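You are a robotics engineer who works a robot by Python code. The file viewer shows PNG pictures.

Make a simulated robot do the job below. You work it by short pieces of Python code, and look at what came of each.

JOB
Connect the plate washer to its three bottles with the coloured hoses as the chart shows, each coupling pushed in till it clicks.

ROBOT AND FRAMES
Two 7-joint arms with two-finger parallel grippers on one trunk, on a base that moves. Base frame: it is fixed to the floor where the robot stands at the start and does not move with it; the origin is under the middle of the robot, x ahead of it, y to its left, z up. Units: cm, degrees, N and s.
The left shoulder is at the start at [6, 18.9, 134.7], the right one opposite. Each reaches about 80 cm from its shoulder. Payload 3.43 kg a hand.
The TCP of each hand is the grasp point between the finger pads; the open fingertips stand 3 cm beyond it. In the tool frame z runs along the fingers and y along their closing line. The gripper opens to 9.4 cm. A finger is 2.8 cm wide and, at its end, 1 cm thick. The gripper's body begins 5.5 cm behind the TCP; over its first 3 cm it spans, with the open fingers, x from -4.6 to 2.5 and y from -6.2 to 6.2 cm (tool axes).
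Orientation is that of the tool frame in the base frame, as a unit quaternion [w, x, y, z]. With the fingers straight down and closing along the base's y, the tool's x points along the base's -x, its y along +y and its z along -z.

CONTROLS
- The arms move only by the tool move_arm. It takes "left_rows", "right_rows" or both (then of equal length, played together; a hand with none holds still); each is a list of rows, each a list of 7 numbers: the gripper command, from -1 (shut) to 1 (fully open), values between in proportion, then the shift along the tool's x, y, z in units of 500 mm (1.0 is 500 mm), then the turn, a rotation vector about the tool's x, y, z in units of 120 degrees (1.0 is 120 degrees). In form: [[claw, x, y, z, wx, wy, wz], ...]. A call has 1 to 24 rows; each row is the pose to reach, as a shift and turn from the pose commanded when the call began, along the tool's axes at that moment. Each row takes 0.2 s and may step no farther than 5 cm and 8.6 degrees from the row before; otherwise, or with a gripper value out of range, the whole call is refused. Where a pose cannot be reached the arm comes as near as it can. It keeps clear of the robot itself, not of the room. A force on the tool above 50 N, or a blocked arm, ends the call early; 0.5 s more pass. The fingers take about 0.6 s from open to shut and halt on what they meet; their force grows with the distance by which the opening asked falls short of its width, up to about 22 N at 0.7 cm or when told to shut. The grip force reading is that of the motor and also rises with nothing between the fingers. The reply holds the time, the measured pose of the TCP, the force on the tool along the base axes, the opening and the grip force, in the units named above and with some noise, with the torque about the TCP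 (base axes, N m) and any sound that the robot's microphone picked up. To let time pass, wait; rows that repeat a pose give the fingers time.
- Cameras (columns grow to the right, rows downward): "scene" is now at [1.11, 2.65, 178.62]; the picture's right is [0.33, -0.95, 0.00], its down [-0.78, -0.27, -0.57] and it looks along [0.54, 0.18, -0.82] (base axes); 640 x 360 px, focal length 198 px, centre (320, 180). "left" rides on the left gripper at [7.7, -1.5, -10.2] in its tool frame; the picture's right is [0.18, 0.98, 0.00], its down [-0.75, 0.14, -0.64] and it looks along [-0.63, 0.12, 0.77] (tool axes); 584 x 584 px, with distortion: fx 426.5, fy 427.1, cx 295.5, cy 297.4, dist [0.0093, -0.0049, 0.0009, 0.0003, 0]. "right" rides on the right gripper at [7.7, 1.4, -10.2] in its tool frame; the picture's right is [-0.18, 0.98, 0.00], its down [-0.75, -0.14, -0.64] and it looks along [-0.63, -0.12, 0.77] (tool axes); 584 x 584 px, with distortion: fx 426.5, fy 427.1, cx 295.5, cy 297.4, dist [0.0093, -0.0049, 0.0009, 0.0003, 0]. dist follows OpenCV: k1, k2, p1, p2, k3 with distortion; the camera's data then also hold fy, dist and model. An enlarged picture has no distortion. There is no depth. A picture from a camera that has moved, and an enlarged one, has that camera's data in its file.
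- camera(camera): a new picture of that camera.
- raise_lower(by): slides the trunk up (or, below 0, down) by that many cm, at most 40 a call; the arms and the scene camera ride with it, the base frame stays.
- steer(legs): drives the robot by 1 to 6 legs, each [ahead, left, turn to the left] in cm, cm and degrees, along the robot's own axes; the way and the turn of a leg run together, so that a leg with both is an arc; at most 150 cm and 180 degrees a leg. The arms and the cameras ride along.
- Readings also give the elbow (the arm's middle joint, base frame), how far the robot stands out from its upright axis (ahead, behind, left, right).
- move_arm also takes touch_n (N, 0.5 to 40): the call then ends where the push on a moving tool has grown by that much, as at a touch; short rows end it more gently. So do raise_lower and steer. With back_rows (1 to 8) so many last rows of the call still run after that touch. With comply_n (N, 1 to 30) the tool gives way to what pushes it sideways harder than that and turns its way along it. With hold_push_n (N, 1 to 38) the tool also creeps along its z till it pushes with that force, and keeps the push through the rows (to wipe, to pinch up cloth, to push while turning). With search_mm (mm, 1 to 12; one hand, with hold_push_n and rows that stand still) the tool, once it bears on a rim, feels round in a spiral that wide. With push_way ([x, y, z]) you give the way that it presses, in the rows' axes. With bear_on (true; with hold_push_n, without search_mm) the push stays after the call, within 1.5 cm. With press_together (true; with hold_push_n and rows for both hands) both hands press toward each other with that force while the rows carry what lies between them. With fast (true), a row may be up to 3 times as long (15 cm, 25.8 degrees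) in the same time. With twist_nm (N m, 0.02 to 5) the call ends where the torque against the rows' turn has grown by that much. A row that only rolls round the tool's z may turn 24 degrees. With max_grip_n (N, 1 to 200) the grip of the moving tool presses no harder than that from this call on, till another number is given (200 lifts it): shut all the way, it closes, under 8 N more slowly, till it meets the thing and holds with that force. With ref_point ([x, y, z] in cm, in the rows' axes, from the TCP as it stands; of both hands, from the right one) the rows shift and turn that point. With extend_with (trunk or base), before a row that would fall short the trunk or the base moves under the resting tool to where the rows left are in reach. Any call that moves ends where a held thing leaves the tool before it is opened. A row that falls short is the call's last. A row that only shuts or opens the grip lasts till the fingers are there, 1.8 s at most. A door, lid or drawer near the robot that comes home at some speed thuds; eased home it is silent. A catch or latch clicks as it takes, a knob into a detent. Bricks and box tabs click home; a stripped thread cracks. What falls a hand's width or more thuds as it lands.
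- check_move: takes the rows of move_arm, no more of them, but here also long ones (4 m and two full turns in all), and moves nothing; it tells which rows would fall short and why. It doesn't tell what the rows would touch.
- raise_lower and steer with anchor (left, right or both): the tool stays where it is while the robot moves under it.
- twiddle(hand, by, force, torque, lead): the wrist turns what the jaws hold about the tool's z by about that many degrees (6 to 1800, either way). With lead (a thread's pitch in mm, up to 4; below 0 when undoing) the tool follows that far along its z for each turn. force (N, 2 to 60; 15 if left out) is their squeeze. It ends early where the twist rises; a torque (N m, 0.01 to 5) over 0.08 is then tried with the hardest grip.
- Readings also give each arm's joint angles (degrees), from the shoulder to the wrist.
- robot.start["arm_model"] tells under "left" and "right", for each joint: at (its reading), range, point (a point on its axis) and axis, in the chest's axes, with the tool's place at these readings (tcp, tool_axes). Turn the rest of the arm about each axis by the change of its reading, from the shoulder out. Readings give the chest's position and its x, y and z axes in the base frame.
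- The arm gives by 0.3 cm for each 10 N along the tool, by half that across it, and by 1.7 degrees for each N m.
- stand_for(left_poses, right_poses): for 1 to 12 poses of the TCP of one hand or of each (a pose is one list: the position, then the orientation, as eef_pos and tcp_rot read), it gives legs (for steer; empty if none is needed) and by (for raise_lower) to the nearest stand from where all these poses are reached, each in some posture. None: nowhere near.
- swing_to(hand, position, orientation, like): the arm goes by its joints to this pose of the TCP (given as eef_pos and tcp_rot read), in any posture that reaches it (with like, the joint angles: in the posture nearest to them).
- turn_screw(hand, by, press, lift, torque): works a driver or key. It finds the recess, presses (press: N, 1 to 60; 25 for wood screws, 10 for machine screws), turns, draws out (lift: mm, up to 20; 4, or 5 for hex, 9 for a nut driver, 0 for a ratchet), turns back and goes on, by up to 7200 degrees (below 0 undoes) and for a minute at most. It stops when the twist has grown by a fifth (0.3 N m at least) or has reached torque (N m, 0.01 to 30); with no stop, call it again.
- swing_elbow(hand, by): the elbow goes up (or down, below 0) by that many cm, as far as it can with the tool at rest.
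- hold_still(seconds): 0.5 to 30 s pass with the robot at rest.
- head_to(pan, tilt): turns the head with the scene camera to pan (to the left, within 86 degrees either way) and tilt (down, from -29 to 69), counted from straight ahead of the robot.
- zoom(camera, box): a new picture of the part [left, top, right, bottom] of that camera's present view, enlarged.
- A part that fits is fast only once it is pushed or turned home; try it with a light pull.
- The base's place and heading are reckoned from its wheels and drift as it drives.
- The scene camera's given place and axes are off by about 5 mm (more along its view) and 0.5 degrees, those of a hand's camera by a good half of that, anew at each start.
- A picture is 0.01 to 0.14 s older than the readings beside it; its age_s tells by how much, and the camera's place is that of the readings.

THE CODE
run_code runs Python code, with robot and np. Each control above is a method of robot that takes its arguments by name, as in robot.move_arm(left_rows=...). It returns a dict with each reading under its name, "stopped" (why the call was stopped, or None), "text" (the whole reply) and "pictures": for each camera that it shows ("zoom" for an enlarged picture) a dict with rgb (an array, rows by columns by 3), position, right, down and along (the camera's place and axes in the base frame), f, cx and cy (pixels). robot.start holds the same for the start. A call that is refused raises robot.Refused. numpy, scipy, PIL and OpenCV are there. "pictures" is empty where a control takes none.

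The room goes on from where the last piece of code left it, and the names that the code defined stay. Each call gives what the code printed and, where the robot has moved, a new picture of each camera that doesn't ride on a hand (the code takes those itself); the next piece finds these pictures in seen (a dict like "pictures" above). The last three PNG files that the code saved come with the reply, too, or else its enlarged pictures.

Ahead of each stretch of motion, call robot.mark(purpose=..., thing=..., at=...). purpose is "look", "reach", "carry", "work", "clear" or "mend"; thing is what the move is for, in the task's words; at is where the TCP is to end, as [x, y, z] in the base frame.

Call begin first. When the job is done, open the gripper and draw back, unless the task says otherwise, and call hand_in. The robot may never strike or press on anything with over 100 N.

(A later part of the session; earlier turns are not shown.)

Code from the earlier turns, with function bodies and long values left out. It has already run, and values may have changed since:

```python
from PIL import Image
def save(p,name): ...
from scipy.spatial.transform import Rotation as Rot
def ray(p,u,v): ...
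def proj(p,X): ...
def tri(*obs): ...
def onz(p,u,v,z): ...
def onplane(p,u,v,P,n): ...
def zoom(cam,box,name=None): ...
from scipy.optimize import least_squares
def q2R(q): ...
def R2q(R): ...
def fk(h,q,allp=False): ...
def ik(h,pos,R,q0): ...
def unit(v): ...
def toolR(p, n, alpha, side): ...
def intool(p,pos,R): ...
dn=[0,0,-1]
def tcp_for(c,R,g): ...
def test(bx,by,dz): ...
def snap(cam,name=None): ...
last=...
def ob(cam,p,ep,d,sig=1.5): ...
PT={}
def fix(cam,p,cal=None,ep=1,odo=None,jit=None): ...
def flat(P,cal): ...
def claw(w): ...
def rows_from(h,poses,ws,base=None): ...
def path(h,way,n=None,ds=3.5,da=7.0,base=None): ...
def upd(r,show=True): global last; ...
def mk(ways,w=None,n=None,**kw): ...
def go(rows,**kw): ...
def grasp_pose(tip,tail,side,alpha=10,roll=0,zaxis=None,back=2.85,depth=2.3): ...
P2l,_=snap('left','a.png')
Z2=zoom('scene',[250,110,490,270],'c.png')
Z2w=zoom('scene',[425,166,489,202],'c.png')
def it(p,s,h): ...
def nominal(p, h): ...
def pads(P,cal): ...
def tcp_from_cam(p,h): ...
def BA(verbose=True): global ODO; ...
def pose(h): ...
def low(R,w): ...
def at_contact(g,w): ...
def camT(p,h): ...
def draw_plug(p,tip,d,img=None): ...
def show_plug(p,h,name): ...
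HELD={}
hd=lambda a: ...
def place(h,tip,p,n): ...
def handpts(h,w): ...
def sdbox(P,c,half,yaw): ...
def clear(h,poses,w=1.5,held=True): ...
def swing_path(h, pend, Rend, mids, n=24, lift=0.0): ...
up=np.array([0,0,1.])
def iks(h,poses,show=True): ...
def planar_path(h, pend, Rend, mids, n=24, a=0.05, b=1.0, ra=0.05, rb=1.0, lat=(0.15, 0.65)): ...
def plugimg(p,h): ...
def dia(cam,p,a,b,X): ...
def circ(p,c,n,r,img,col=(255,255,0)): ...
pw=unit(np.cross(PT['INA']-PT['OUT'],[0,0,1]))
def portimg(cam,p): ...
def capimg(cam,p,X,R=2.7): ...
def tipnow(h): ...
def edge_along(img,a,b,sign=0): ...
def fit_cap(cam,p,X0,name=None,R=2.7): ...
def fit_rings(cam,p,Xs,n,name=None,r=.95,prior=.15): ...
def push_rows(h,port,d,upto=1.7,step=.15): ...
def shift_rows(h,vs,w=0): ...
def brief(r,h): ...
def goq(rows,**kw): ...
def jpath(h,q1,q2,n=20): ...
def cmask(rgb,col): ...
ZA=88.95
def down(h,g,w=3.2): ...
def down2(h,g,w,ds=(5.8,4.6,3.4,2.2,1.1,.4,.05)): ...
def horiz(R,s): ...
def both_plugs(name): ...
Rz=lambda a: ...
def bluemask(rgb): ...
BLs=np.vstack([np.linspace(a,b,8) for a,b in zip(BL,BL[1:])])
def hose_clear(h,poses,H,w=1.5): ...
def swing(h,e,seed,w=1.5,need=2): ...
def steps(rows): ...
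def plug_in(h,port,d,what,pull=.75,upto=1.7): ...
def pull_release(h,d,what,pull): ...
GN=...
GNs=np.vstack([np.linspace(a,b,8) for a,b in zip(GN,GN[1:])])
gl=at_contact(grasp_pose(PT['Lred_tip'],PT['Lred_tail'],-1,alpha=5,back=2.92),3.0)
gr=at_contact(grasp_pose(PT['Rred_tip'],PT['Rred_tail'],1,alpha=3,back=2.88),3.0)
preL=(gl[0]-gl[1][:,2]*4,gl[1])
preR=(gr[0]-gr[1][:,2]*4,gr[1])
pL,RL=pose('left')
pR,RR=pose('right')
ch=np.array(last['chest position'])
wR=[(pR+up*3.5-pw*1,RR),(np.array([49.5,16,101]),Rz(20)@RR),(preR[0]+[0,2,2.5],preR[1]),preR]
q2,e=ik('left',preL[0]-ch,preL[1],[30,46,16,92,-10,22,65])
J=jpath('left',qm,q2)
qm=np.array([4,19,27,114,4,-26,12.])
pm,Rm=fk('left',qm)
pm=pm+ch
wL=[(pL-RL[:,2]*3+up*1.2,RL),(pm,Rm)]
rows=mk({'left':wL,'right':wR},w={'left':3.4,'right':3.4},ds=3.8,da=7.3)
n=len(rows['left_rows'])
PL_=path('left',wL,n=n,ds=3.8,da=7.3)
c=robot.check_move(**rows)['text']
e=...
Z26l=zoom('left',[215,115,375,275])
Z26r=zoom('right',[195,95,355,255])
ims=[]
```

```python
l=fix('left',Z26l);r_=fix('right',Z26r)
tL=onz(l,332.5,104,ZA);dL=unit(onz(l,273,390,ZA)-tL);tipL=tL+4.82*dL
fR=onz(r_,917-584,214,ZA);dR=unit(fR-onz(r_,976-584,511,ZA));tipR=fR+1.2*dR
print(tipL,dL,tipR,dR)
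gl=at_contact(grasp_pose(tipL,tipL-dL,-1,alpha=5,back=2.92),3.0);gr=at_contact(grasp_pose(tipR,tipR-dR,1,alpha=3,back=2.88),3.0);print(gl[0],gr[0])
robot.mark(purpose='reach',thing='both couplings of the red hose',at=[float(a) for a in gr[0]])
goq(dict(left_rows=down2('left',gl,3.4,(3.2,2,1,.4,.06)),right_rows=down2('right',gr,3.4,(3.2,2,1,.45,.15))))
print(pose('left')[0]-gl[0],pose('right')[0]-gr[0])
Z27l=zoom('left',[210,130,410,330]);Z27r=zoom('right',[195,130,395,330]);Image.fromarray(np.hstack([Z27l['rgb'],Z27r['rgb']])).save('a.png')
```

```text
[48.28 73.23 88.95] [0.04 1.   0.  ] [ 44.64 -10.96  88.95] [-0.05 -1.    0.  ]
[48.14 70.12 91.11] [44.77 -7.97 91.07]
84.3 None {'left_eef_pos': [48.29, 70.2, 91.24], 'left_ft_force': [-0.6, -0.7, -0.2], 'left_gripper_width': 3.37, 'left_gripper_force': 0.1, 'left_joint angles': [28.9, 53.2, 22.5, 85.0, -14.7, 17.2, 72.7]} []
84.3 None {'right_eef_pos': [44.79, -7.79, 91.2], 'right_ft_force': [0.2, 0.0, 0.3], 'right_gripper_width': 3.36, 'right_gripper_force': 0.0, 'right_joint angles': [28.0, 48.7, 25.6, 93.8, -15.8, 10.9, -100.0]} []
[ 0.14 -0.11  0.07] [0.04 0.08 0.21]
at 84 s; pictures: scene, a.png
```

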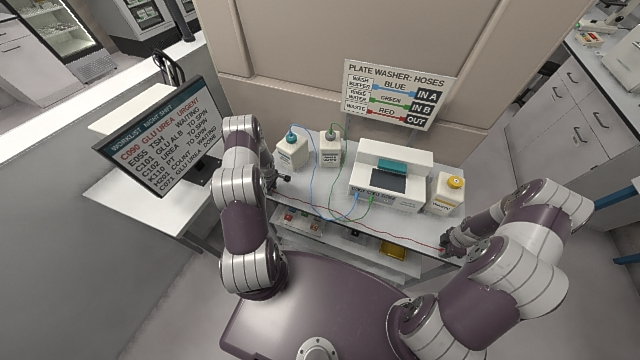

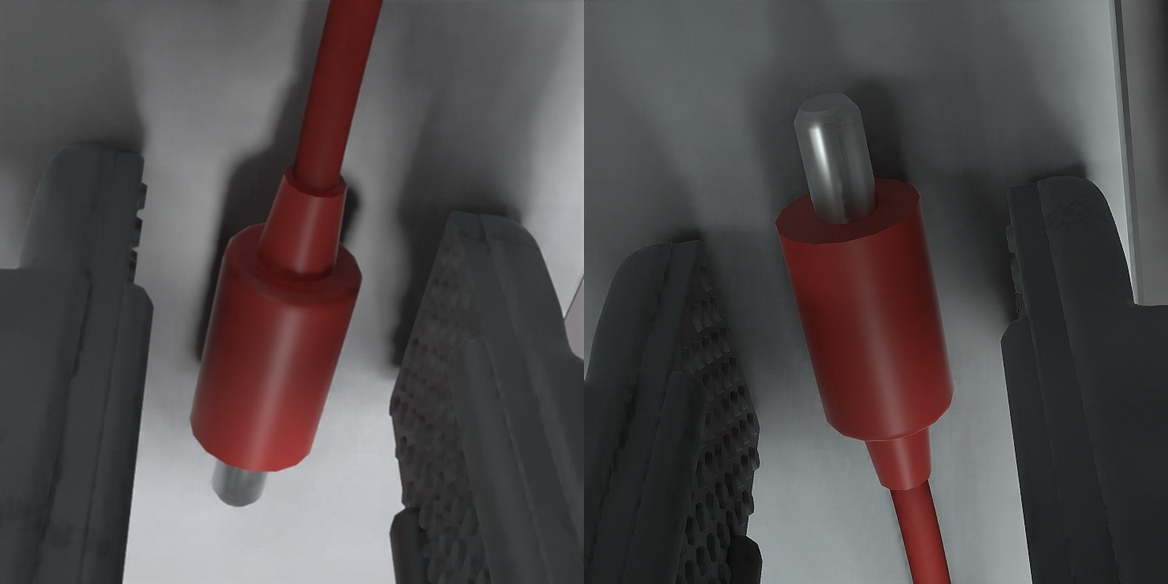

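```python
goq({**shift_rows('left',[[0,0,-.1]]*2),**shift_rows('right',[[0,0,-.12]]*2)})
Z28l=zoom('left',[230,150,390,310],'a.png');Z28r=zoom('right',[205,150,365,310],'b.png')
print(pose('left')[0],pose('right')[0])
```

```text
85.0 None {'left_eef_pos': [48.24, 70.22, 91.32], 'left_ft_force': [-0.5, 0.4, 2.0], 'left_gripper_width': 1.46, 'left_gripper_force': 21.8, 'left_joint angles': [29.0, 53.3, 22.5, 84.9, -14.7, 17.2, 72.6]} []
85.0 None {'right_eef_pos': [44.79, -7.74, 91.2], 'right_ft_force': [-1.4, -0.5, 4.2], 'right_gripper_width': 1.47, 'right_gripper_force': 21.8, 'right_joint angles': [27.8, 48.8, 25.6, 93.5, -16.0, 11.2, -99.7]} []
[48.13 70.17 91.25] [44.81 -7.85 91.28]
at 85 s; pictures: scene, a.png, b.png
```

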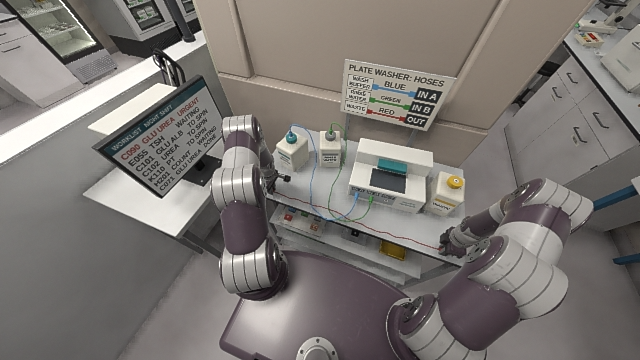

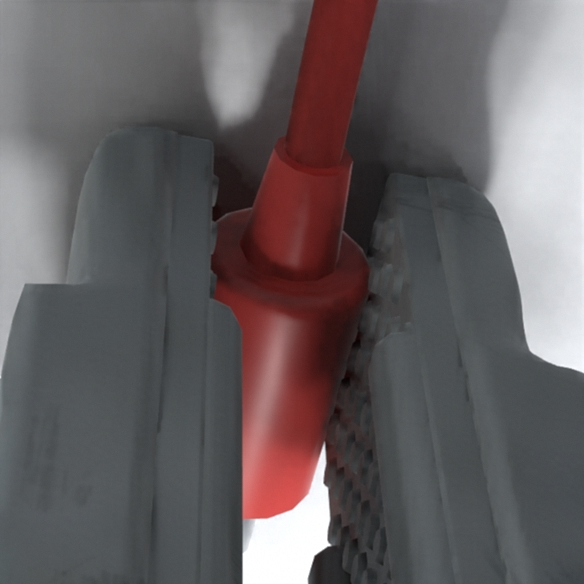

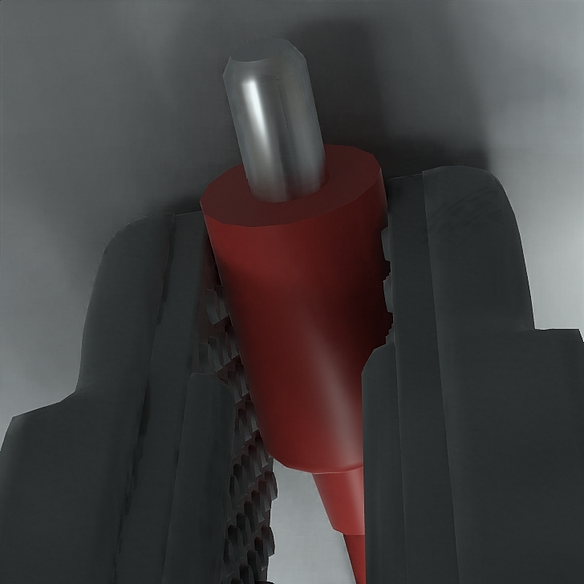

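```python
pL,RL=pose('left');pR,RR=pose('right')
for dz in(2.1,2.2,2.3):
    F=onz(fix('right',Z28r),292,185.5,pR[2]-dz);print(dz,RR.T@(F-pR),dia('right',Z28r,(201,205),(383,166),F))
za=pR[2]-2.22
t=RR.T@(onz(fix('right',Z28r),261,50,za)-pR);HELD['right']=(t,horiz(RR,1));print(HELD['right'])
tl=RL.T@(onz(fix('left',Z28l),313,156,pL[2]-2.22)-pL);d=horiz(RL,-1);HELD['left']=(tl+4.8*d,d);print(HELD['left'])
def both_plugs(name):
    a=zoom('left',[230,150,390,310]);b=zoom('right',[205,150,365,310])
    Image.fromarray(np.hstack([plugimg(a,'left'),plugimg(b,'right')])).save(name);return a,b
wL=[(pL+[-.3,-1.7,5],RL),(np.array([46,pL[1]-2.7,116]),Rz(-10)@RL)];wR=[(pR+[-.2,1.5,5],RR),(np.array([43.2,pR[1]+2.2,114]),Rz(10)@RR)]
rows=mk({'left':wL,'right':wR},w={'left':0,'right':0},ds=1.4);c=robot.check_move(**rows)['text'];print(c,len(rows['left_rows']))
if c.startswith('every'):
    robot.mark(purpose='carry',thing='red hose, out from under the other loops, to OUT and WASTE',at=[float(a) for a in PT['OUT']+[-3.8,0,2.2]])
    r=goq(rows)
Z29=zoom('scene',[230,110,510,280],'a.png');both_plugs('b.png');zoom('scene',[295,180,405,242],'c.png');
```

```text
2.1 [1.78 0.04 2.2 ] 1.589767472114983
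2.2 [1.73 0.03 2.3 ] 1.602484503043848
2.3 [1.68 0.01 2.4 ] 1.6152015339727113
(array([2.92, 0.01, 2.39]), array([1.  , 0.  , 0.06]))
(array([-3.04, -0.01,  2.5 ]), array([-1.  ,  0.  ,  0.09]))
every row is in reach 19
89.9 None {'left_eef_pos': [46.19, 67.59, 115.82], 'left_ft_force': [-0.5, -0.1, -0.7], 'left_gripper_width': 1.46, 'left_gripper_force': 22.1, 'left_joint angles': [27.3, 18.1, 13.3, 103.3, -6.0, 42.1, 55.0]} []
89.9 None {'right_eef_pos': [43.08, -5.67, 113.72], 'right_ft_force': [1.0, 0.2, 0.3], 'right_gripper_width': 1.47, 'right_gripper_force': 21.9, 'right_joint angles': [26.3, 15.3, 13.8, 113.0, -4.6, 35.7, -119.9]} []
at 91 s; pictures: scene, a.png, b.png, c.png
```

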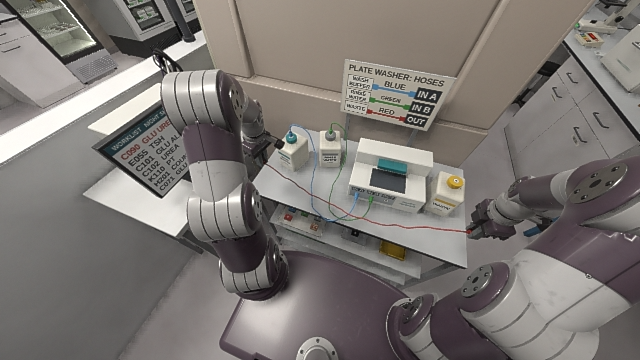

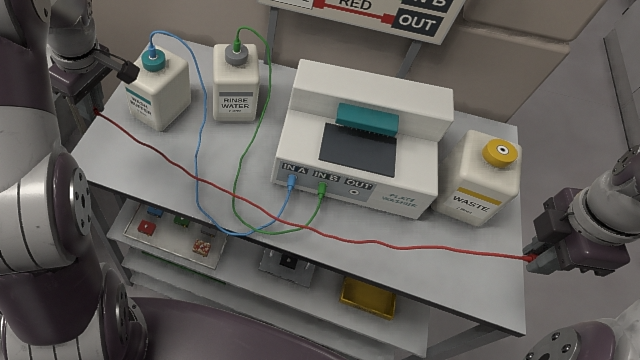

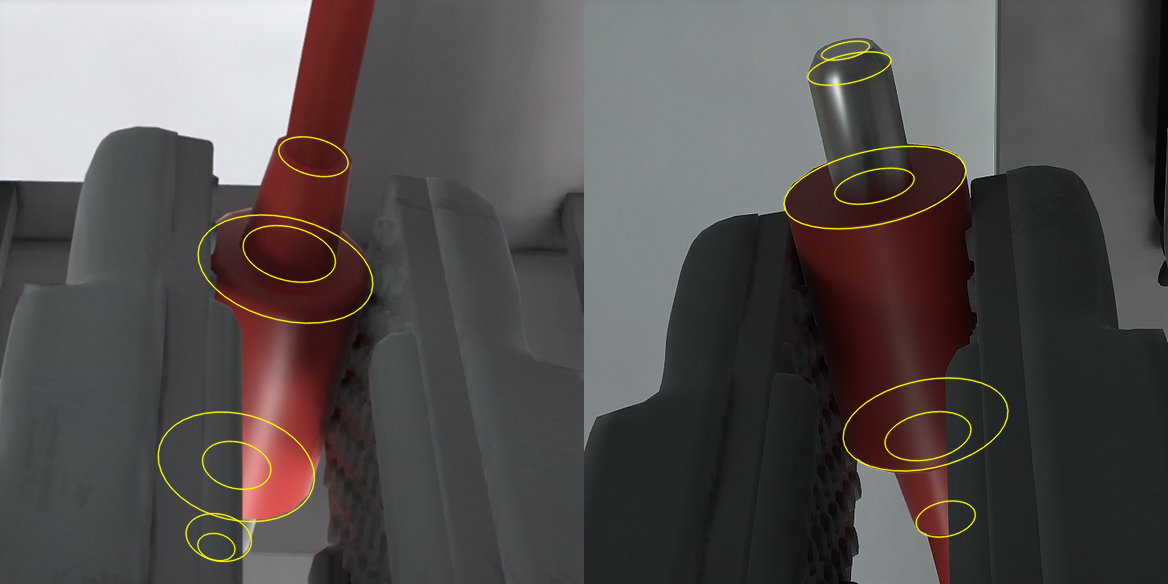

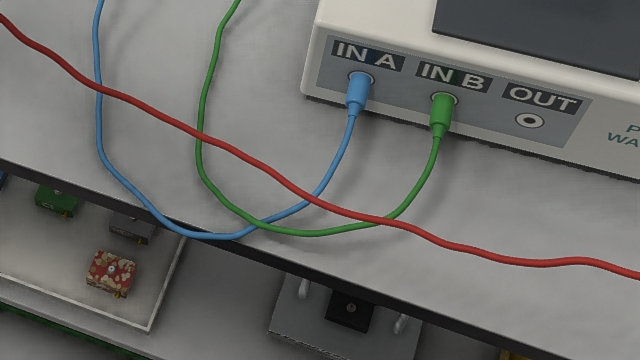

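```python
pL,RL=pose('left');pR,RR=pose('right');H=-7
eR=place('right',PT['waste']+up*2,dn,hd(H));eL=place('left',PT['OUT']-pw*.7,pw,dn)
tilt=Rot.from_rotvec(np.cross(up,hd(H))*np.radians(18)).as_matrix()
vR=(eR[0]-hd(H)*7+up*1.0,tilt@eR[1]);vL=(np.array([50.5,20.8,100.5]),Rz(6)@eL[1])
print(proj(camT(Z28r,'right'),vR[1].T@(PT['waste']-vR[0])),proj(camT(P2l,'left'),vL[1].T@(PT['OUT']-vL[0])))
good=None
for n in (21,22,23):
  for lat in ((.1,.7),(.15,.65)):
    P_=planar_path('right',*vR,[(.5,(pR+vR[0])/2+[-1,0,0])],n=n,a=0,b=1,ra=0,rb=1,lat=lat)
    PL_=path('left',[(np.array([48,42,109]),Rz(-35)@RL),vL],n=n)
    rows=dict(left_rows=rows_from('left',PL_,[0]*n),right_rows=rows_from('right',P_,[0]*n))
    c=robot.check_move(**rows)['text'];print(n,lat,c[:200])
    if c.startswith('every') and good is None: good=(rows,P_,PL_)
rows,P_,PL_=good;steps(rows);clear('right',P_);clear('left',PL_);hose_clear('left',PL_,np.vstack([BLs,GNs]))
tail=lambda h,p,R:p+R@(HELD[h][0]-4.8*HELD[h][1])
print([round(float(np.linalg.norm(tail('left',*a)-tail('right',*b))),1) for a,b in zip([(pL,RL)]+PL_,[(pR,RR)]+P_)])
iks('right',P_);print(iks('left',PL_,False)[-1])
```

```text
[ 295.93 -168.17] [204.19 268.57]
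21 (0.1, 0.7) every row is in reach
21 (0.15, 0.65) every row is in reach
22 (0.1, 0.7) every row is in reach
22 (0.15, 0.65) every row is in reach
23 (0.1, 0.7) every row is in reach
23 (0.15, 0.65) every row is in reach
left_rows 2.479051975691286 3.7421318892868434
right_rows 0.958347754505357 7.640390897716034
right {}
left {}
hose left {'finger': (4.3, 20)}
[70.0, 68.6, 66.1, 63.7, 61.3, 58.9, 56.6, 54.4, 52.2, 50.1, 48.0, 45.9, 44.0, 42.1, 40.4, 38.7, 37.0, 35.5, 34.2, 32.9, 31.8, 31.4]
1 [  26.   15.   14.  114.   -4.   33. -117.] 0.0 [ 43.38  -5.72 113.79]
2 [  27.   14.   15.  115.   -1.   29. -113.] 0.0 [ 43.97  -5.63 113.7 ]
3 [  26.   13.   16.  116.   -0.   25. -108.] 0.0 [ 44.58  -5.55 113.61]
4 [  26.   12.   17.  117.   -0.   20. -102.] 0.0 [ 45.21  -5.46 113.52]
5 [ 25.  11.  18. 118.  -1.  16. -96.] 0.0 [ 45.87  -5.38 113.44]
6 [ 25.  11.  19. 119.  -1.  11. -90.] 0.0 [ 46.54  -5.29 113.35]
7 [ 24.  10.  20. 120.  -2.   6. -84.] 0.0 [ 47.23  -5.2  113.26]
8 [ 24.   9.  23. 119.  -4.   2. -76.] 0.02 [ 47.93  -5.12 113.17]
9 [ 23.   9.  24. 120.   3.  -3. -77.] 0.01 [ 48.66  -5.03 113.09]
10 [ 23.   9.  25. 120.   2.  -8. -70.] 0.0 [ 49.4   -4.94 113.  ]
11 [ 22.   9.  27. 120.   1. -13. -63.] 0.0 [ 50.15  -4.86 112.91]
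12 [ 21.  10.  28. 120.   1. -18. -57.] 0.0 [ 50.93  -4.77 112.83]
13 [ 21.  10.  29. 120.   1. -23. -51.] 0.0 [ 51.74  -4.69 112.74]
14 [ 20.  11.  31. 119.   1. -28. -45.] 0.0 [ 52.57  -4.6  112.65]
15 [ 21.  12.  32. 118.  -2. -33. -37.] 0.0 [ 53.42  -4.51 112.56]
16 [ 21.  14.  33. 117.  -6. -38. -27.] 0.0 [ 54.29  -4.43 112.48]
17 [ 22.  16.  34. 116. -10. -43. -20.] 0.0 [ 55.18  -4.34 112.39]
18 [ 23.  18.  35. 115. -13. -48. -12.] 0.0 [ 56.09  -4.25 112.3 ]
19 [ 23.  20.  36. 113. -15. -53.  -6.] 0.0 [ 57.03  -4.17 112.22]
20 [ 24.  22.  37. 111. -18. -57.   1.] 0.0 [ 57.98  -4.08 112.13]
21 [ 24.  24.  37. 110. -19. -59.   3.] 0.0 [ 58.41  -4.04 112.09]
[-37.27  47.7   15.41  81.52  -6.7   31.92  50.79]
at 91 s; pictures: scene
```

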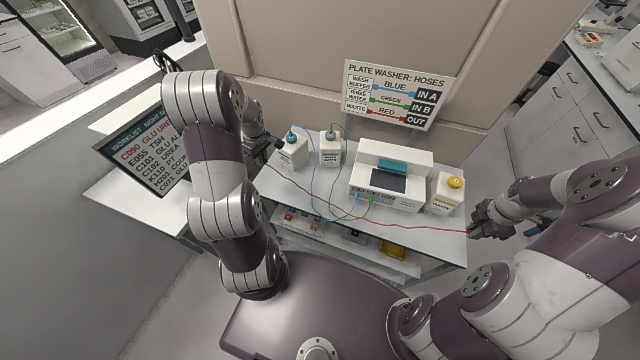

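```python
robot.mark(purpose='carry',thing='red hose to OUT and WASTE',at=[float(a) for a in eL[0]])
goq(rows)
Z30=zoom('scene',[250,110,490,280],'a.png');both_plugs('b.png');P30r,_=snap('right');P30l,_=snap('left')
Image.fromarray(np.hstack([portimg('left',P30l),capimg('right',P30r,PT['waste'])])).save('c.png')
```

```text
95.9 None {'left_eef_pos': [50.59, 21.12, 100.64], 'left_ft_force': [-0.4, -0.2, -0.3], 'left_gripper_width': 1.46, 'left_gripper_force': 21.8, 'left_joint angles': [-36.8, 46.9, 16.9, 80.7, -6.4, 31.9, 50.1]} []
95.9 None {'right_eef_pos': [58.45, -3.97, 112.04], 'right_ft_force': [-0.4, 0.1, 0.8], 'right_gripper_width': 1.47, 'right_gripper_force': 22.0, 'right_joint angles': [24.3, 24.7, 35.4, 110.2, -19.2, -59.2, 3.5]} []
at 96 s; pictures: scene, a.png, b.png, c.png
```

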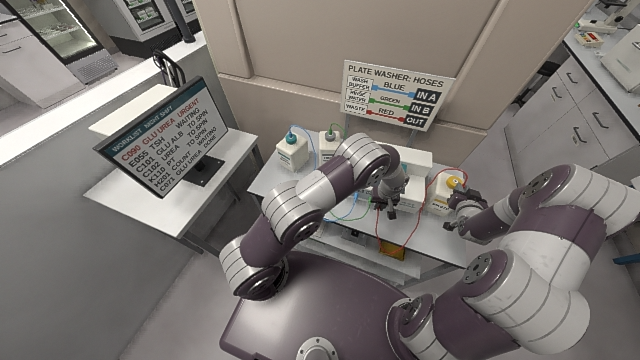

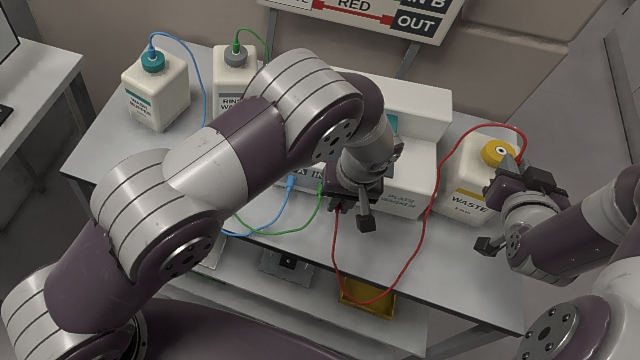

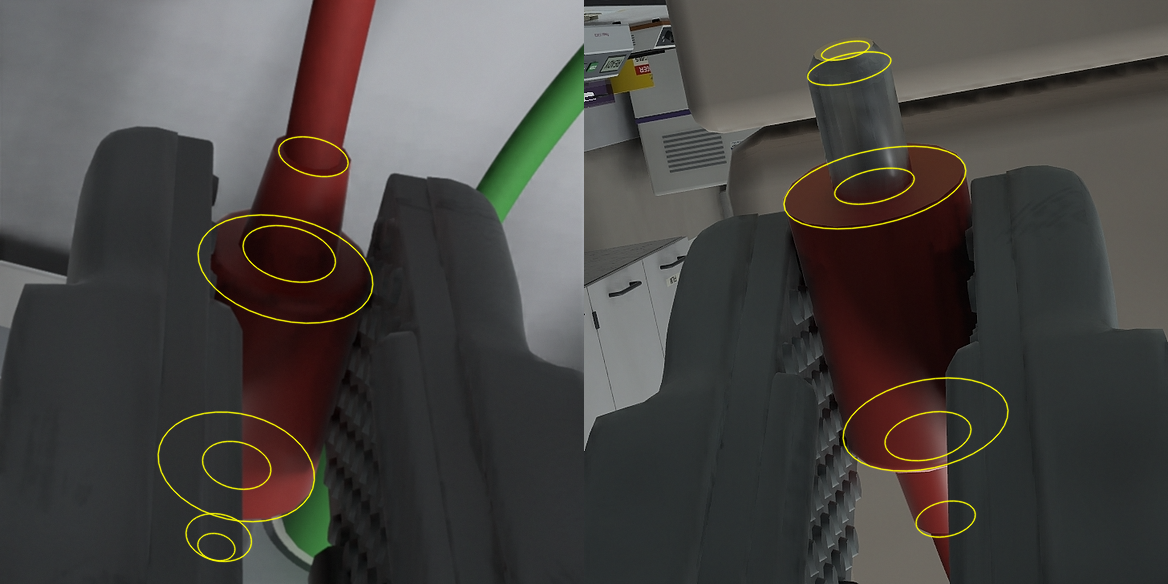

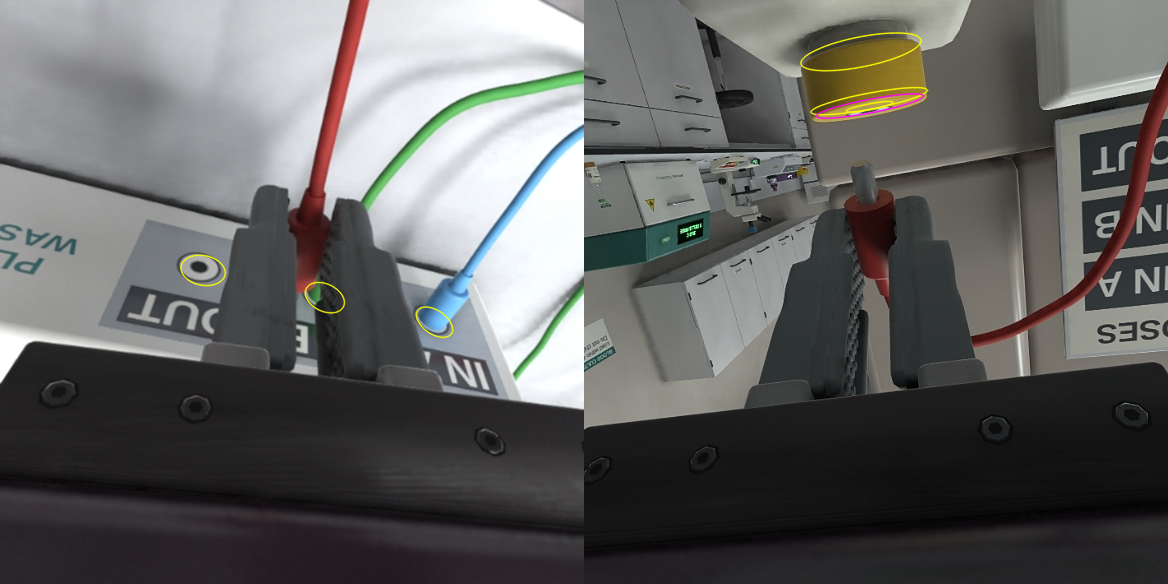

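```python
Z30l=zoom('left',[85,195,245,355]);tO,rr_,sd=fit_rings('left',Z30l,[PT['OUT']],pw,'a.png',r=.945);print(tO,rr_,sd)
Z30r=zoom('right',[200,0,360,160]);Xw,sd=fit_cap('right',Z30r,PT['waste'],'b.png');print(Xw-PT['waste'],sd,fit_rings('right',Z30r,[PT['waste']],up,r=.94))
Z30s=zoom('scene',[430,164,494,200]);Image.fromarray(draw_plug(fix('scene',Z30s),*tipnow('right'),capimg('scene',Z30s,PT['waste']))).save('c.png')
```

```text
[-0.05 -0.22 -0.07] 0.941989475936527 0.0032423125253842056
[-1.13  0.04  0.  ] 0.043221794362860846 (array([0.02, 0.92, 0.11]), np.float64(0.9399537815852531), np.float64(0.05711051672280959))
at 96 s; pictures: a.png, b.png, c.png
```

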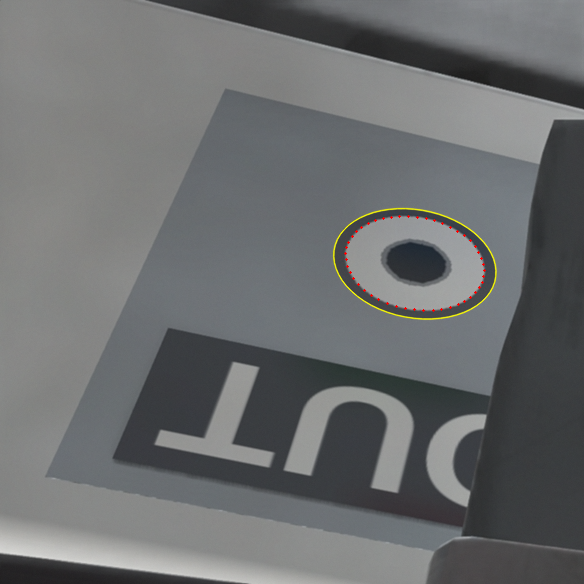

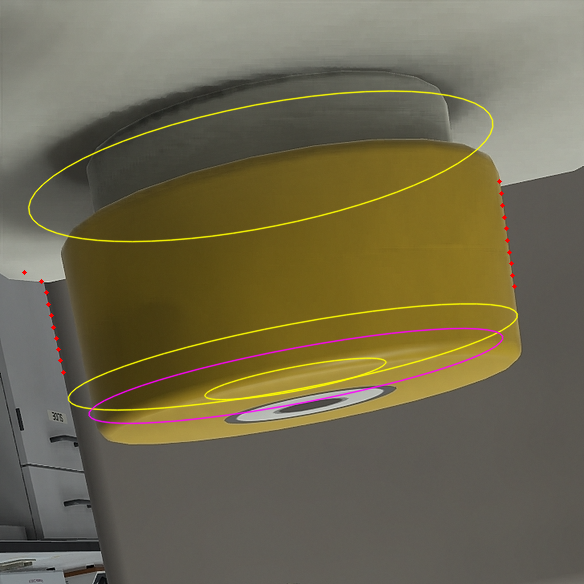

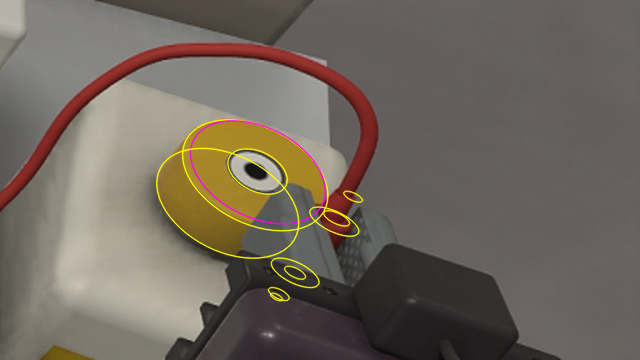

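```python
def chroma(p):
    q=dict(p);f=p['rgb'].astype(float);c=np.clip((f[...,0]-f[...,2])*2+40,0,255).astype(np.uint8);q['rgb']=np.dstack([c]*3).copy();return q
Xw,sd=fit_cap('right',chroma(Z30r),PT['waste']);print(Xw-PT['waste'],sd)
Xt,e=tri((fix('right',Z30r),311,405),(fix('scene',Z30s),255.5,170.5),(fix('scene',Z2w),305,158.5));print(Xt-PT['waste'],e,dia('right',Z30r,(225,421),(396,389),Xt))
o,d=ray(fix('right',Z30r),311,405);Xw=o+d*(((Xw+Xt)/2-o)@d);print(Xw)
portO=PT['OUT']+tO;q=fix('left',Z30l)
FEAT={k:onplane(q,u,v,portO,pw)-portO for k,(u,v) in dict(panelBR=(225.5,89),labelBR=(168,328),labelTR=(113,459),panelTR=(46,477)).items()};print(FEAT)
if np.linalg.norm(Xw-PT['waste'])<.5:
    eR=place('right',Xw+up*.8,dn,hd(H));eL=place('left',portO-pw*.7,pw,dn)
    ways={'right':[(eR[0]+up*1.5-hd(H)*.8,eR[1]),eR],'left':[(eL[0]-pw*1.2+up*1.3+[0,.3,0],eL[1]),eL]}
    rows=mk(ways,w={'left':0,'right':0},ds=1.8,da=5)
    for h in ways: clear(h,path(h,ways[h],ds=1.8,da=5))
    c=robot.check_move(**rows)['text'];print(c)
    if c.startswith('every'):
        goq(rows)
        Z31r=zoom('right',[135,20,395,280]);Xc,sd=fit_cap('right',chroma(Z31r),Xw);print(Xc-Xw,sd,'tip-cap',tipnow('right')[0]-Xc,tipnow('right')[1]*100)
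        Image.fromarray(capimg('right',Z31r,Xc)).save('a.png')
        Z31l=zoom('left',[130,170,350,390]);q=fix('left',Z31l);im=plugimg(Z31l,'left');circ(q,portO,pw,1.1,im,(255,0,255))
        for k,v in FEAT.items(): print(k,proj(q,portO+v))
        print('tip-port',tipnow('left')[0]-portO)
        Image.fromarray(np.hstack([im,Z31l['rgb']])).save('b.png')
        Z31s=zoom('scene',[430,164,494,200]);Image.fromarray(np.vstack([draw_plug(fix('scene',Z31s),*tipnow('right'),capimg('scene',Z31s,Xc)),Z31s['rgb']])).save('c.png')
```

```text
[-0.08 -0.03  0.  ] 0.002402324007877909
[-0.18  0.09  0.18] [0.09350706578423101, 0.05707664846239386, 0.04372388298391545] 2.1841333556327522
[ 67.44  -5.17 106.24]
{'panelBR': array([ 0.11, -3.27, -2.74]), 'labelBR': array([ 0.09, -2.69,  2.19]), 'labelTR': array([ 0.09, -2.69,  4.39]), 'panelTR': array([ 0.11, -3.28,  4.82])}
right {('plug', 'wastecap'): (0.9, 5), ('finger', 'wastecap'): (2.4, 5)}
left {('plug', 'washer'): (0.4, 4), ('finger', 'washer'): (2.0, 4), ('body', 'washer'): (2.0, 4)}
every row is in reach
97.6 None {'right_eef_pos': [65.42, -4.9, 109.95], 'right_ft_force': [0.5, 0.6, -0.3], 'right_gripper_width': 1.47, 'right_gripper_force': 21.9, 'right_joint angles': [21.2, 43.4, 36.9, 89.3, -14.3, -76.9, 2.7]} []
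97.6 None {'left_eef_pos': [53.66, 17.56, 95.94], 'left_ft_force': [0.8, 0.8, -0.6], 'left_gripper_width': 1.46, 'left_gripper_force': 22.0, 'left_joint angles': [-37.7, 61.1, 12.9, 66.1, -5.4, 35.5, 44.2]} []
[ 0.02 -0.09  0.  ] 0.001697087451717087 tip-cap [0.13 0.04 0.87] [   0.23    0.23 -100.  ]
panelBR [224.27 213.51]
labelBR [209.27 453.44]
labelTR [179.29 596.39]
panelTR [121.18 622.52]
tip-port [-0.53  0.01  0.12]
at 98 s; pictures: scene, a.png, b.png, c.png
```

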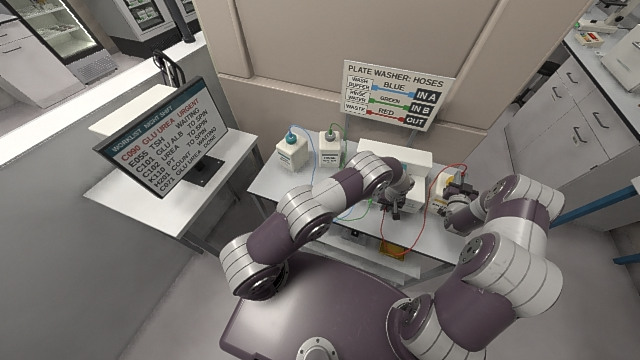

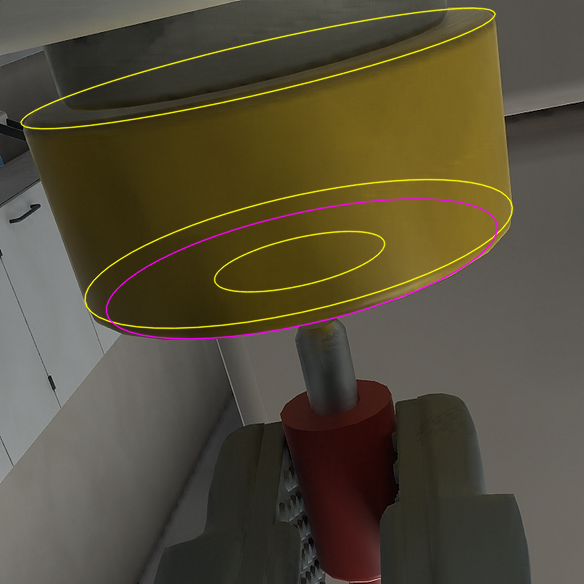

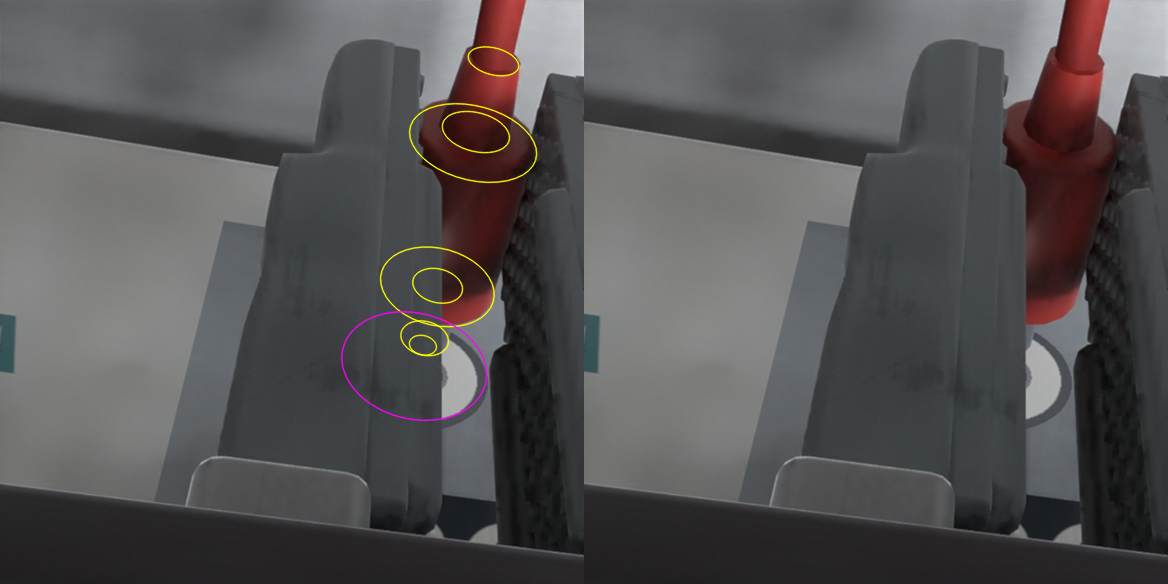

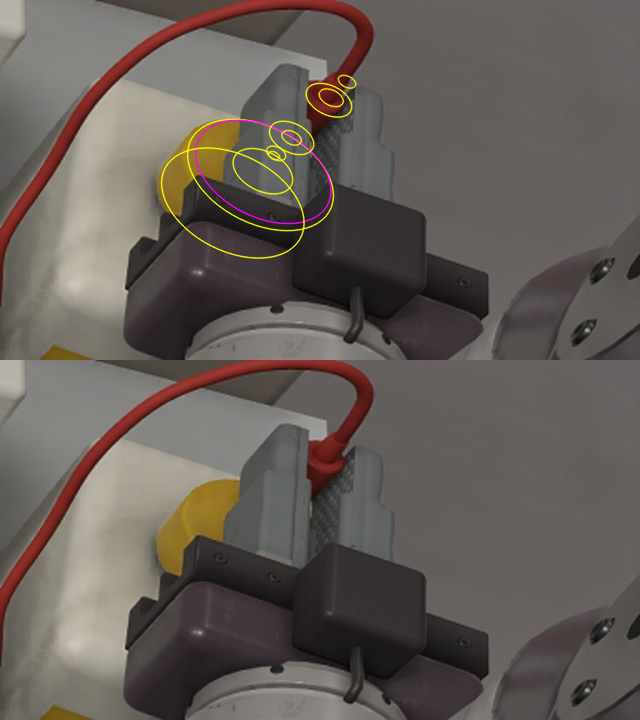

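```python
q=fix('left',Z31l)
def f(t):
    r=list((proj(q,portO+t+FEAT['panelBR'])-[224.5,221.5])/1.0)
    for uv in[(487.5,381),(443,427.5),(450,332),(470,417),(478,354)]: r.append((np.linalg.norm(onplane(q,*uv,portO+t,pw)-portO-t)-1.1)/.03)
    return np.r_[r,t/.12]
s=least_squares(f,np.zeros(3));print(s.x,s.fun);pO=portO+s.x;print('tip-port',tipnow('left')[0]-pO)
okO=plug_in('left',pO-up*.04,pw,'red coupling into OUT')
Image.fromarray(plugimg(zoom('left',[210,170,410,370]),'left')).save('a.png')
Z32r=zoom('right',[135,20,395,280]);Xc,sd=fit_cap('right',chroma(Z32r),Xw);e=tipnow('right')[0]-Xc;print(Xc-Xw,sd,'tip-cap',e,e@hd(H),e@hd(H+90))
```

```text
[0.06 0.03 0.13] [ 0.19  0.06  0.08 -0.18 -0.48  0.36  0.43  0.49  0.26  1.07]
tip-port [-0.59 -0.02 -0.01]
100.9 None {'left_eef_pos': [55.59, 17.62, 96.15], 'left_ft_force': [-11.3, 1.2, 3.7], 'left_gripper_width': 1.46, 'left_gripper_force': 21.6, 'left_joint angles': [-36.3, 65.8, 10.0, 60.1, -4.7, 40.7, 42.0]} ['heard: snap']
depth 1.2882620869772294
102.0 None {'left_eef_pos': [55.55, 17.63, 96.11], 'left_ft_force': [3.8, 2.5, 1.4], 'left_mean force': [4.18, 1.72, 1.44], 'left_gripper_width': 1.46, 'left_gripper_force': 21.6, 'left_joint angles': [-36.7, 64.1, 11.0, 62.0, -5.6, 38.6, 43.2]} []
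pull 4.235778168454504 moved -0.03963892495377753
102.8 None {'left_eef_pos': [55.51, 17.47, 95.95], 'left_ft_force': [0.3, -0.1, -0.5], 'left_gripper_width': 3.38, 'left_gripper_force': 0.1, 'left_joint angles': [-36.7, 64.4, 10.9, 61.7, -5.6, 38.8, 43.2]} []
[ 0.09 -0.05  0.  ] 0.002725972108804883 tip-cap [0.12 0.05 0.63] 0.11473321060964875 0.06481231951331548
at 103 s; pictures: scene, a.png
```

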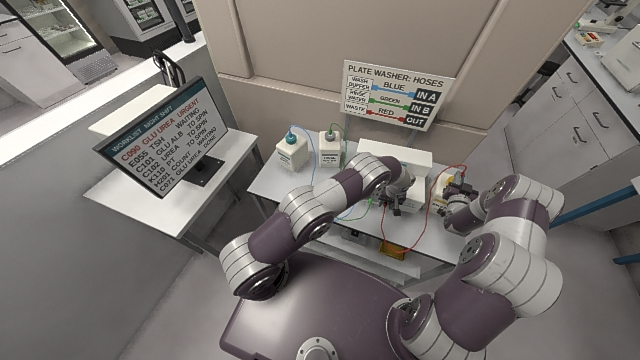

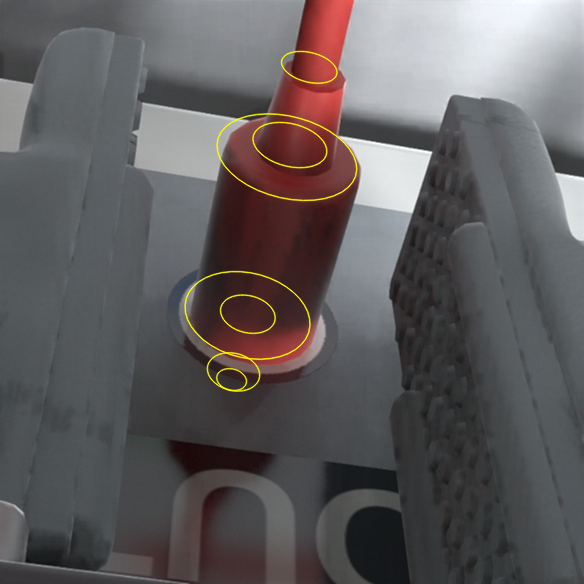

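```python
pW=Xc-hd(H)*.05;pW[2]=tipnow('right')[0][2]-.87
robot.mark(purpose='work',thing='red coupling into the WASTE bottle',at=[float(a) for a in pose('right')[0]-up*2.05])
r=goq(push_rows('right',pW,-up),touch_n=14)
print(r['right_torque'],'tip-cap',tipnow('right')[0]-pW)
Z33r=zoom('right',[125,40,405,320]);X2,sd=fit_cap('right',chroma(Z33r),pW);e=tipnow('right')[0]-X2;print(sd,e,e@hd(H),e@hd(H+90));Image.fromarray(capimg('right',Z33r,X2)).save('a.png')
```

```text
106.0 None {'right_eef_pos': [65.12, -4.94, 107.84], 'right_ft_force': [-0.9, 2.0, 8.3], 'right_gripper_width': 1.47, 'right_gripper_force': 22.7, 'right_joint angles': [21.5, 47.6, 37.6, 86.2, -14.5, -79.3, 2.3]} ['heard: snap']
[0.01, -0.18, 0.03] tip-cap [-0.13  0.18 -1.2 ]
0.04188092577116503 [-0.13  0.04 -1.2 ] -0.13110228371835317 0.022220687209060275
at 106 s; pictures: scene, a.png
```

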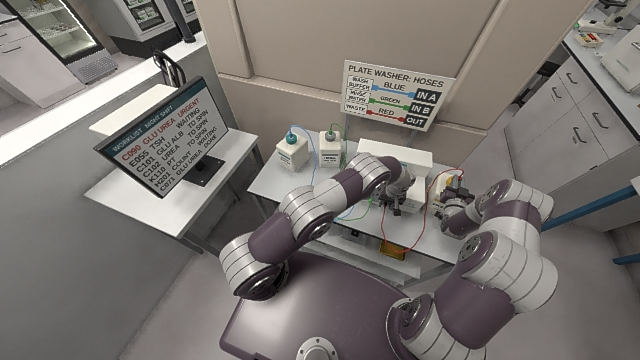

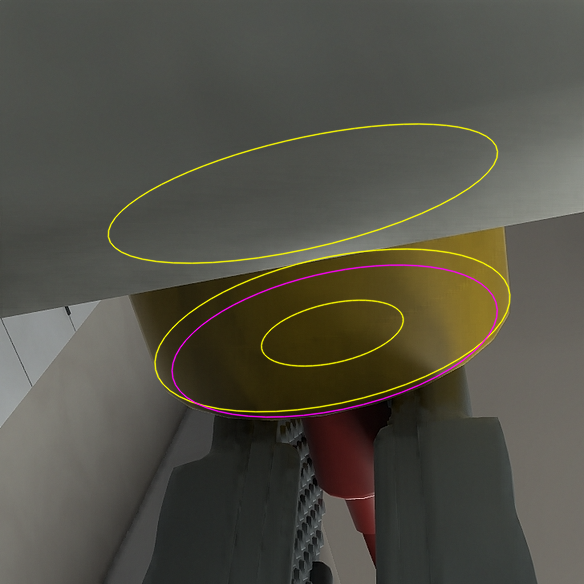

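```python
print(pull_release('right',-up,'red coupling at WASTE',.72))
Z34=zoom('scene',[350,140,510,270],'a.png');P34r,_=snap('right');P34l,_=snap('left')
Image.fromarray(np.hstack([P34l['rgb'],P34r['rgb']])).save('b.png')
```

```text
107.0 None {'right_eef_pos': [65.16, -4.94, 107.89], 'right_ft_force': [1.7, -0.9, -8.0], 'right_mean force': [1.26, -0.14, -6.71], 'right_gripper_width': 1.47, 'right_gripper_force': 22.0, 'right_joint angles': [21.3, 46.2, 37.7, 87.5, -14.3, -78.3, 2.2]} []
pull 6.71 moved -0.04999999999999716
107.9 None {'right_eef_pos': [65.32, -4.82, 107.93], 'right_ft_force': [-0.2, 0.1, -0.5], 'right_gripper_width': 3.36, 'right_gripper_force': 0.0, 'right_joint angles': [21.3, 46.8, 37.7, 86.9, -14.2, -78.8, 2.0]} []
True
at 108 s; pictures: scene, a.png, b.png
```

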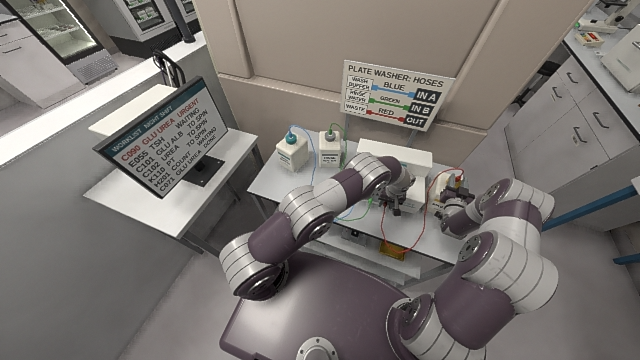

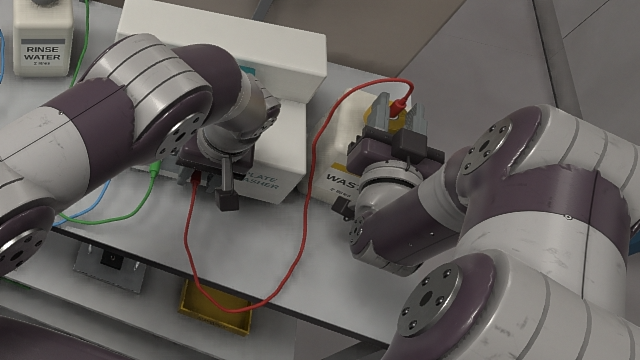

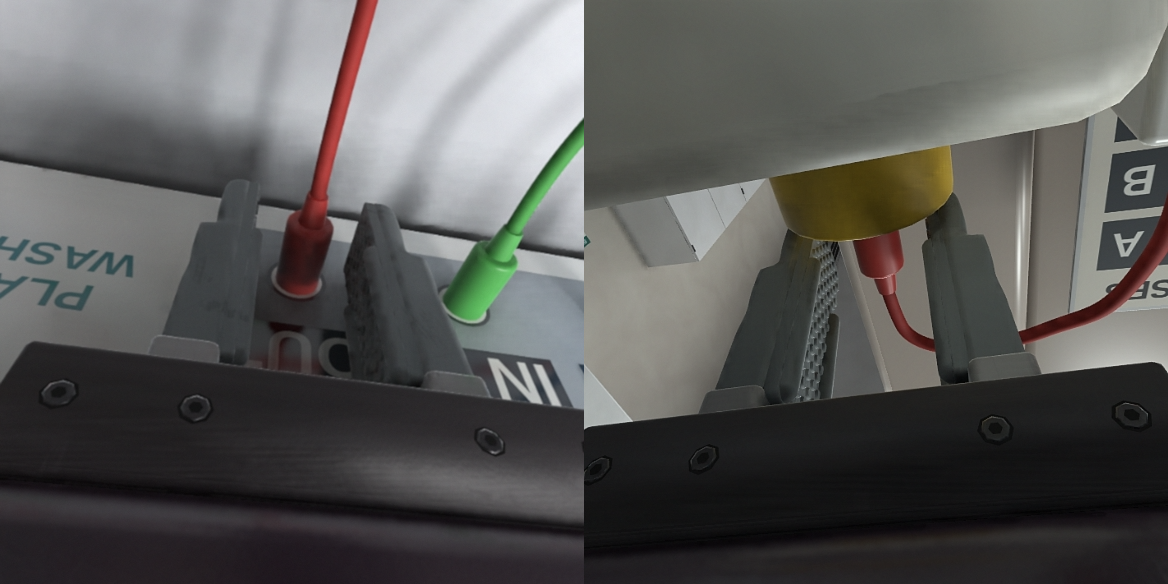

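```python
pL,RL=pose('left');pR,RR=pose('right')
wL=[(pL+up*3.5-pw*1,RL),(np.array([42,36,113]),RL)]
wR=[(pR-RR[:,2]*3+up*1,RR),(np.array([49,-9,115]),Rot.from_rotvec(np.cross(up,hd(H))*np.radians(20)).as_matrix()@RR)]
n=10;ws=[3.4,3.4,3.4,3.4,5,7,9.4,9.4,9.4,9.4]
rows=dict(left_rows=rows_from('left',path('left',wL,n=n),ws),right_rows=rows_from('right',path('right',wR,n=n),ws));steps(rows)
clear('left',path('left',wL,n=n),3.4,False);clear('right',path('right',wR,n=n),3.4,False)
c=robot.check_move(**rows)['text'];print(c)
if c.startswith('every'):
    robot.mark(purpose='clear',thing='red hose couplings',at=[42,36,113])
    goq(rows)
ZF=zoom('scene',[250,110,490,270]);Image.fromarray(np.vstack([Z2['rgb'],ZF['rgb']])).save('a.png')
a=zoom('scene',[280,118,348,168]);b=zoom('scene',[425,162,489,216]);Image.fromarray(np.vstack([a['rgb'],b['rgb']])).save('b.png')
snap('left','c.png');
```

```text
left_rows 4.5685003225709995 0.0
right_rows 2.194601375879116 2.6957879767787034
left {('finger', 'washer'): (0.5, 0)}
right {('finger', 'wastecap'): (0.8, 0)}
every row is in reach
110.4 None {'left_eef_pos': [41.75, 36.4, 113.09], 'left_ft_force': [-0.5, -0.1, 0.1], 'left_gripper_width': 9.35, 'left_gripper_force': 0.1, 'left_joint angles': [-23.3, 3.4, 27.5, 114.2, -4.4, 30.1, 29.2]} []
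110.4 None {'right_eef_pos': [49.06, -9.08, 115.08], 'right_ft_force': [-0.5, 0.6, 0.5], 'right_gripper_width': 9.36, 'right_gripper_force': 0.0, 'right_joint angles': [43.2, 15.9, 31.1, 125.8, -38.1, -61.1, 4.7]} []
at 110 s; pictures: scene, a.png, b.png, c.png
```

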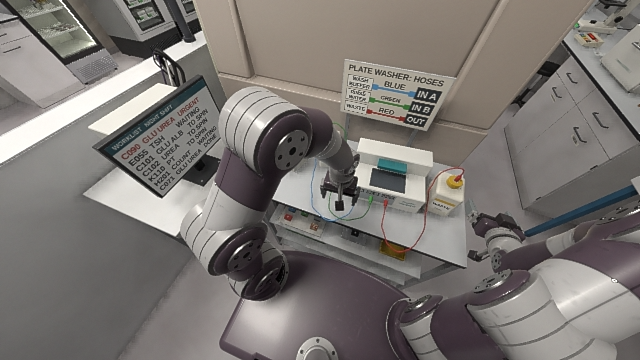

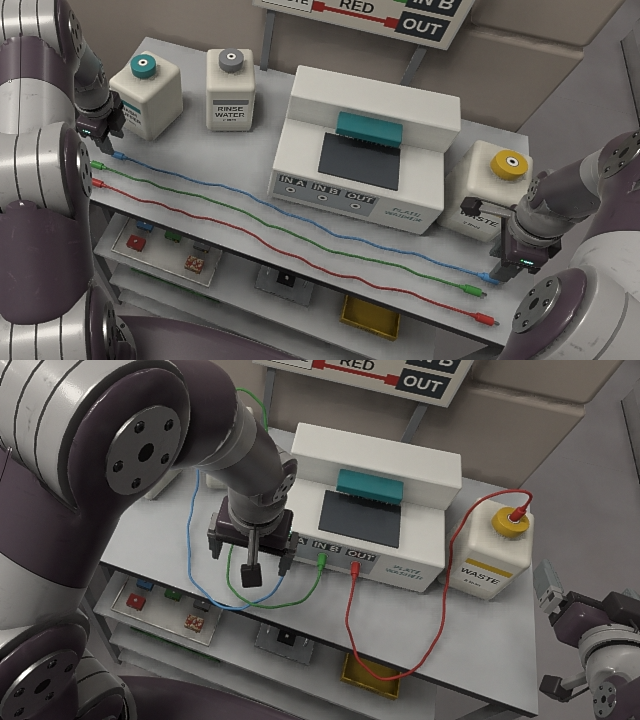

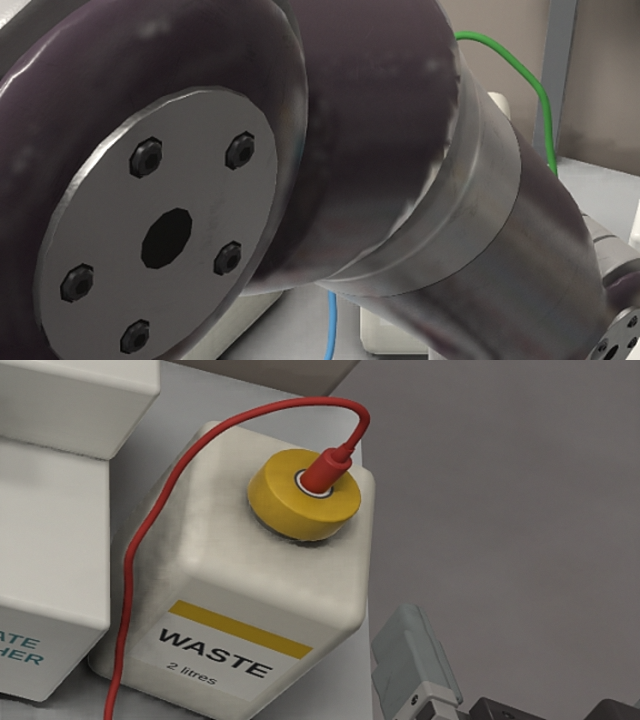

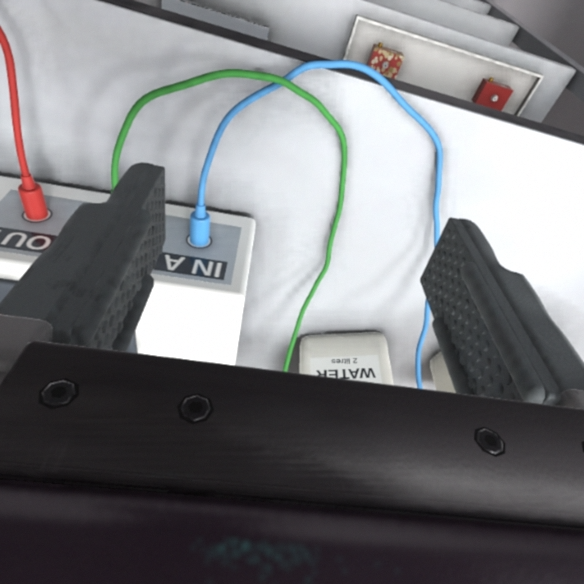

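Request:
hand_in()

```text
Handed in.
```

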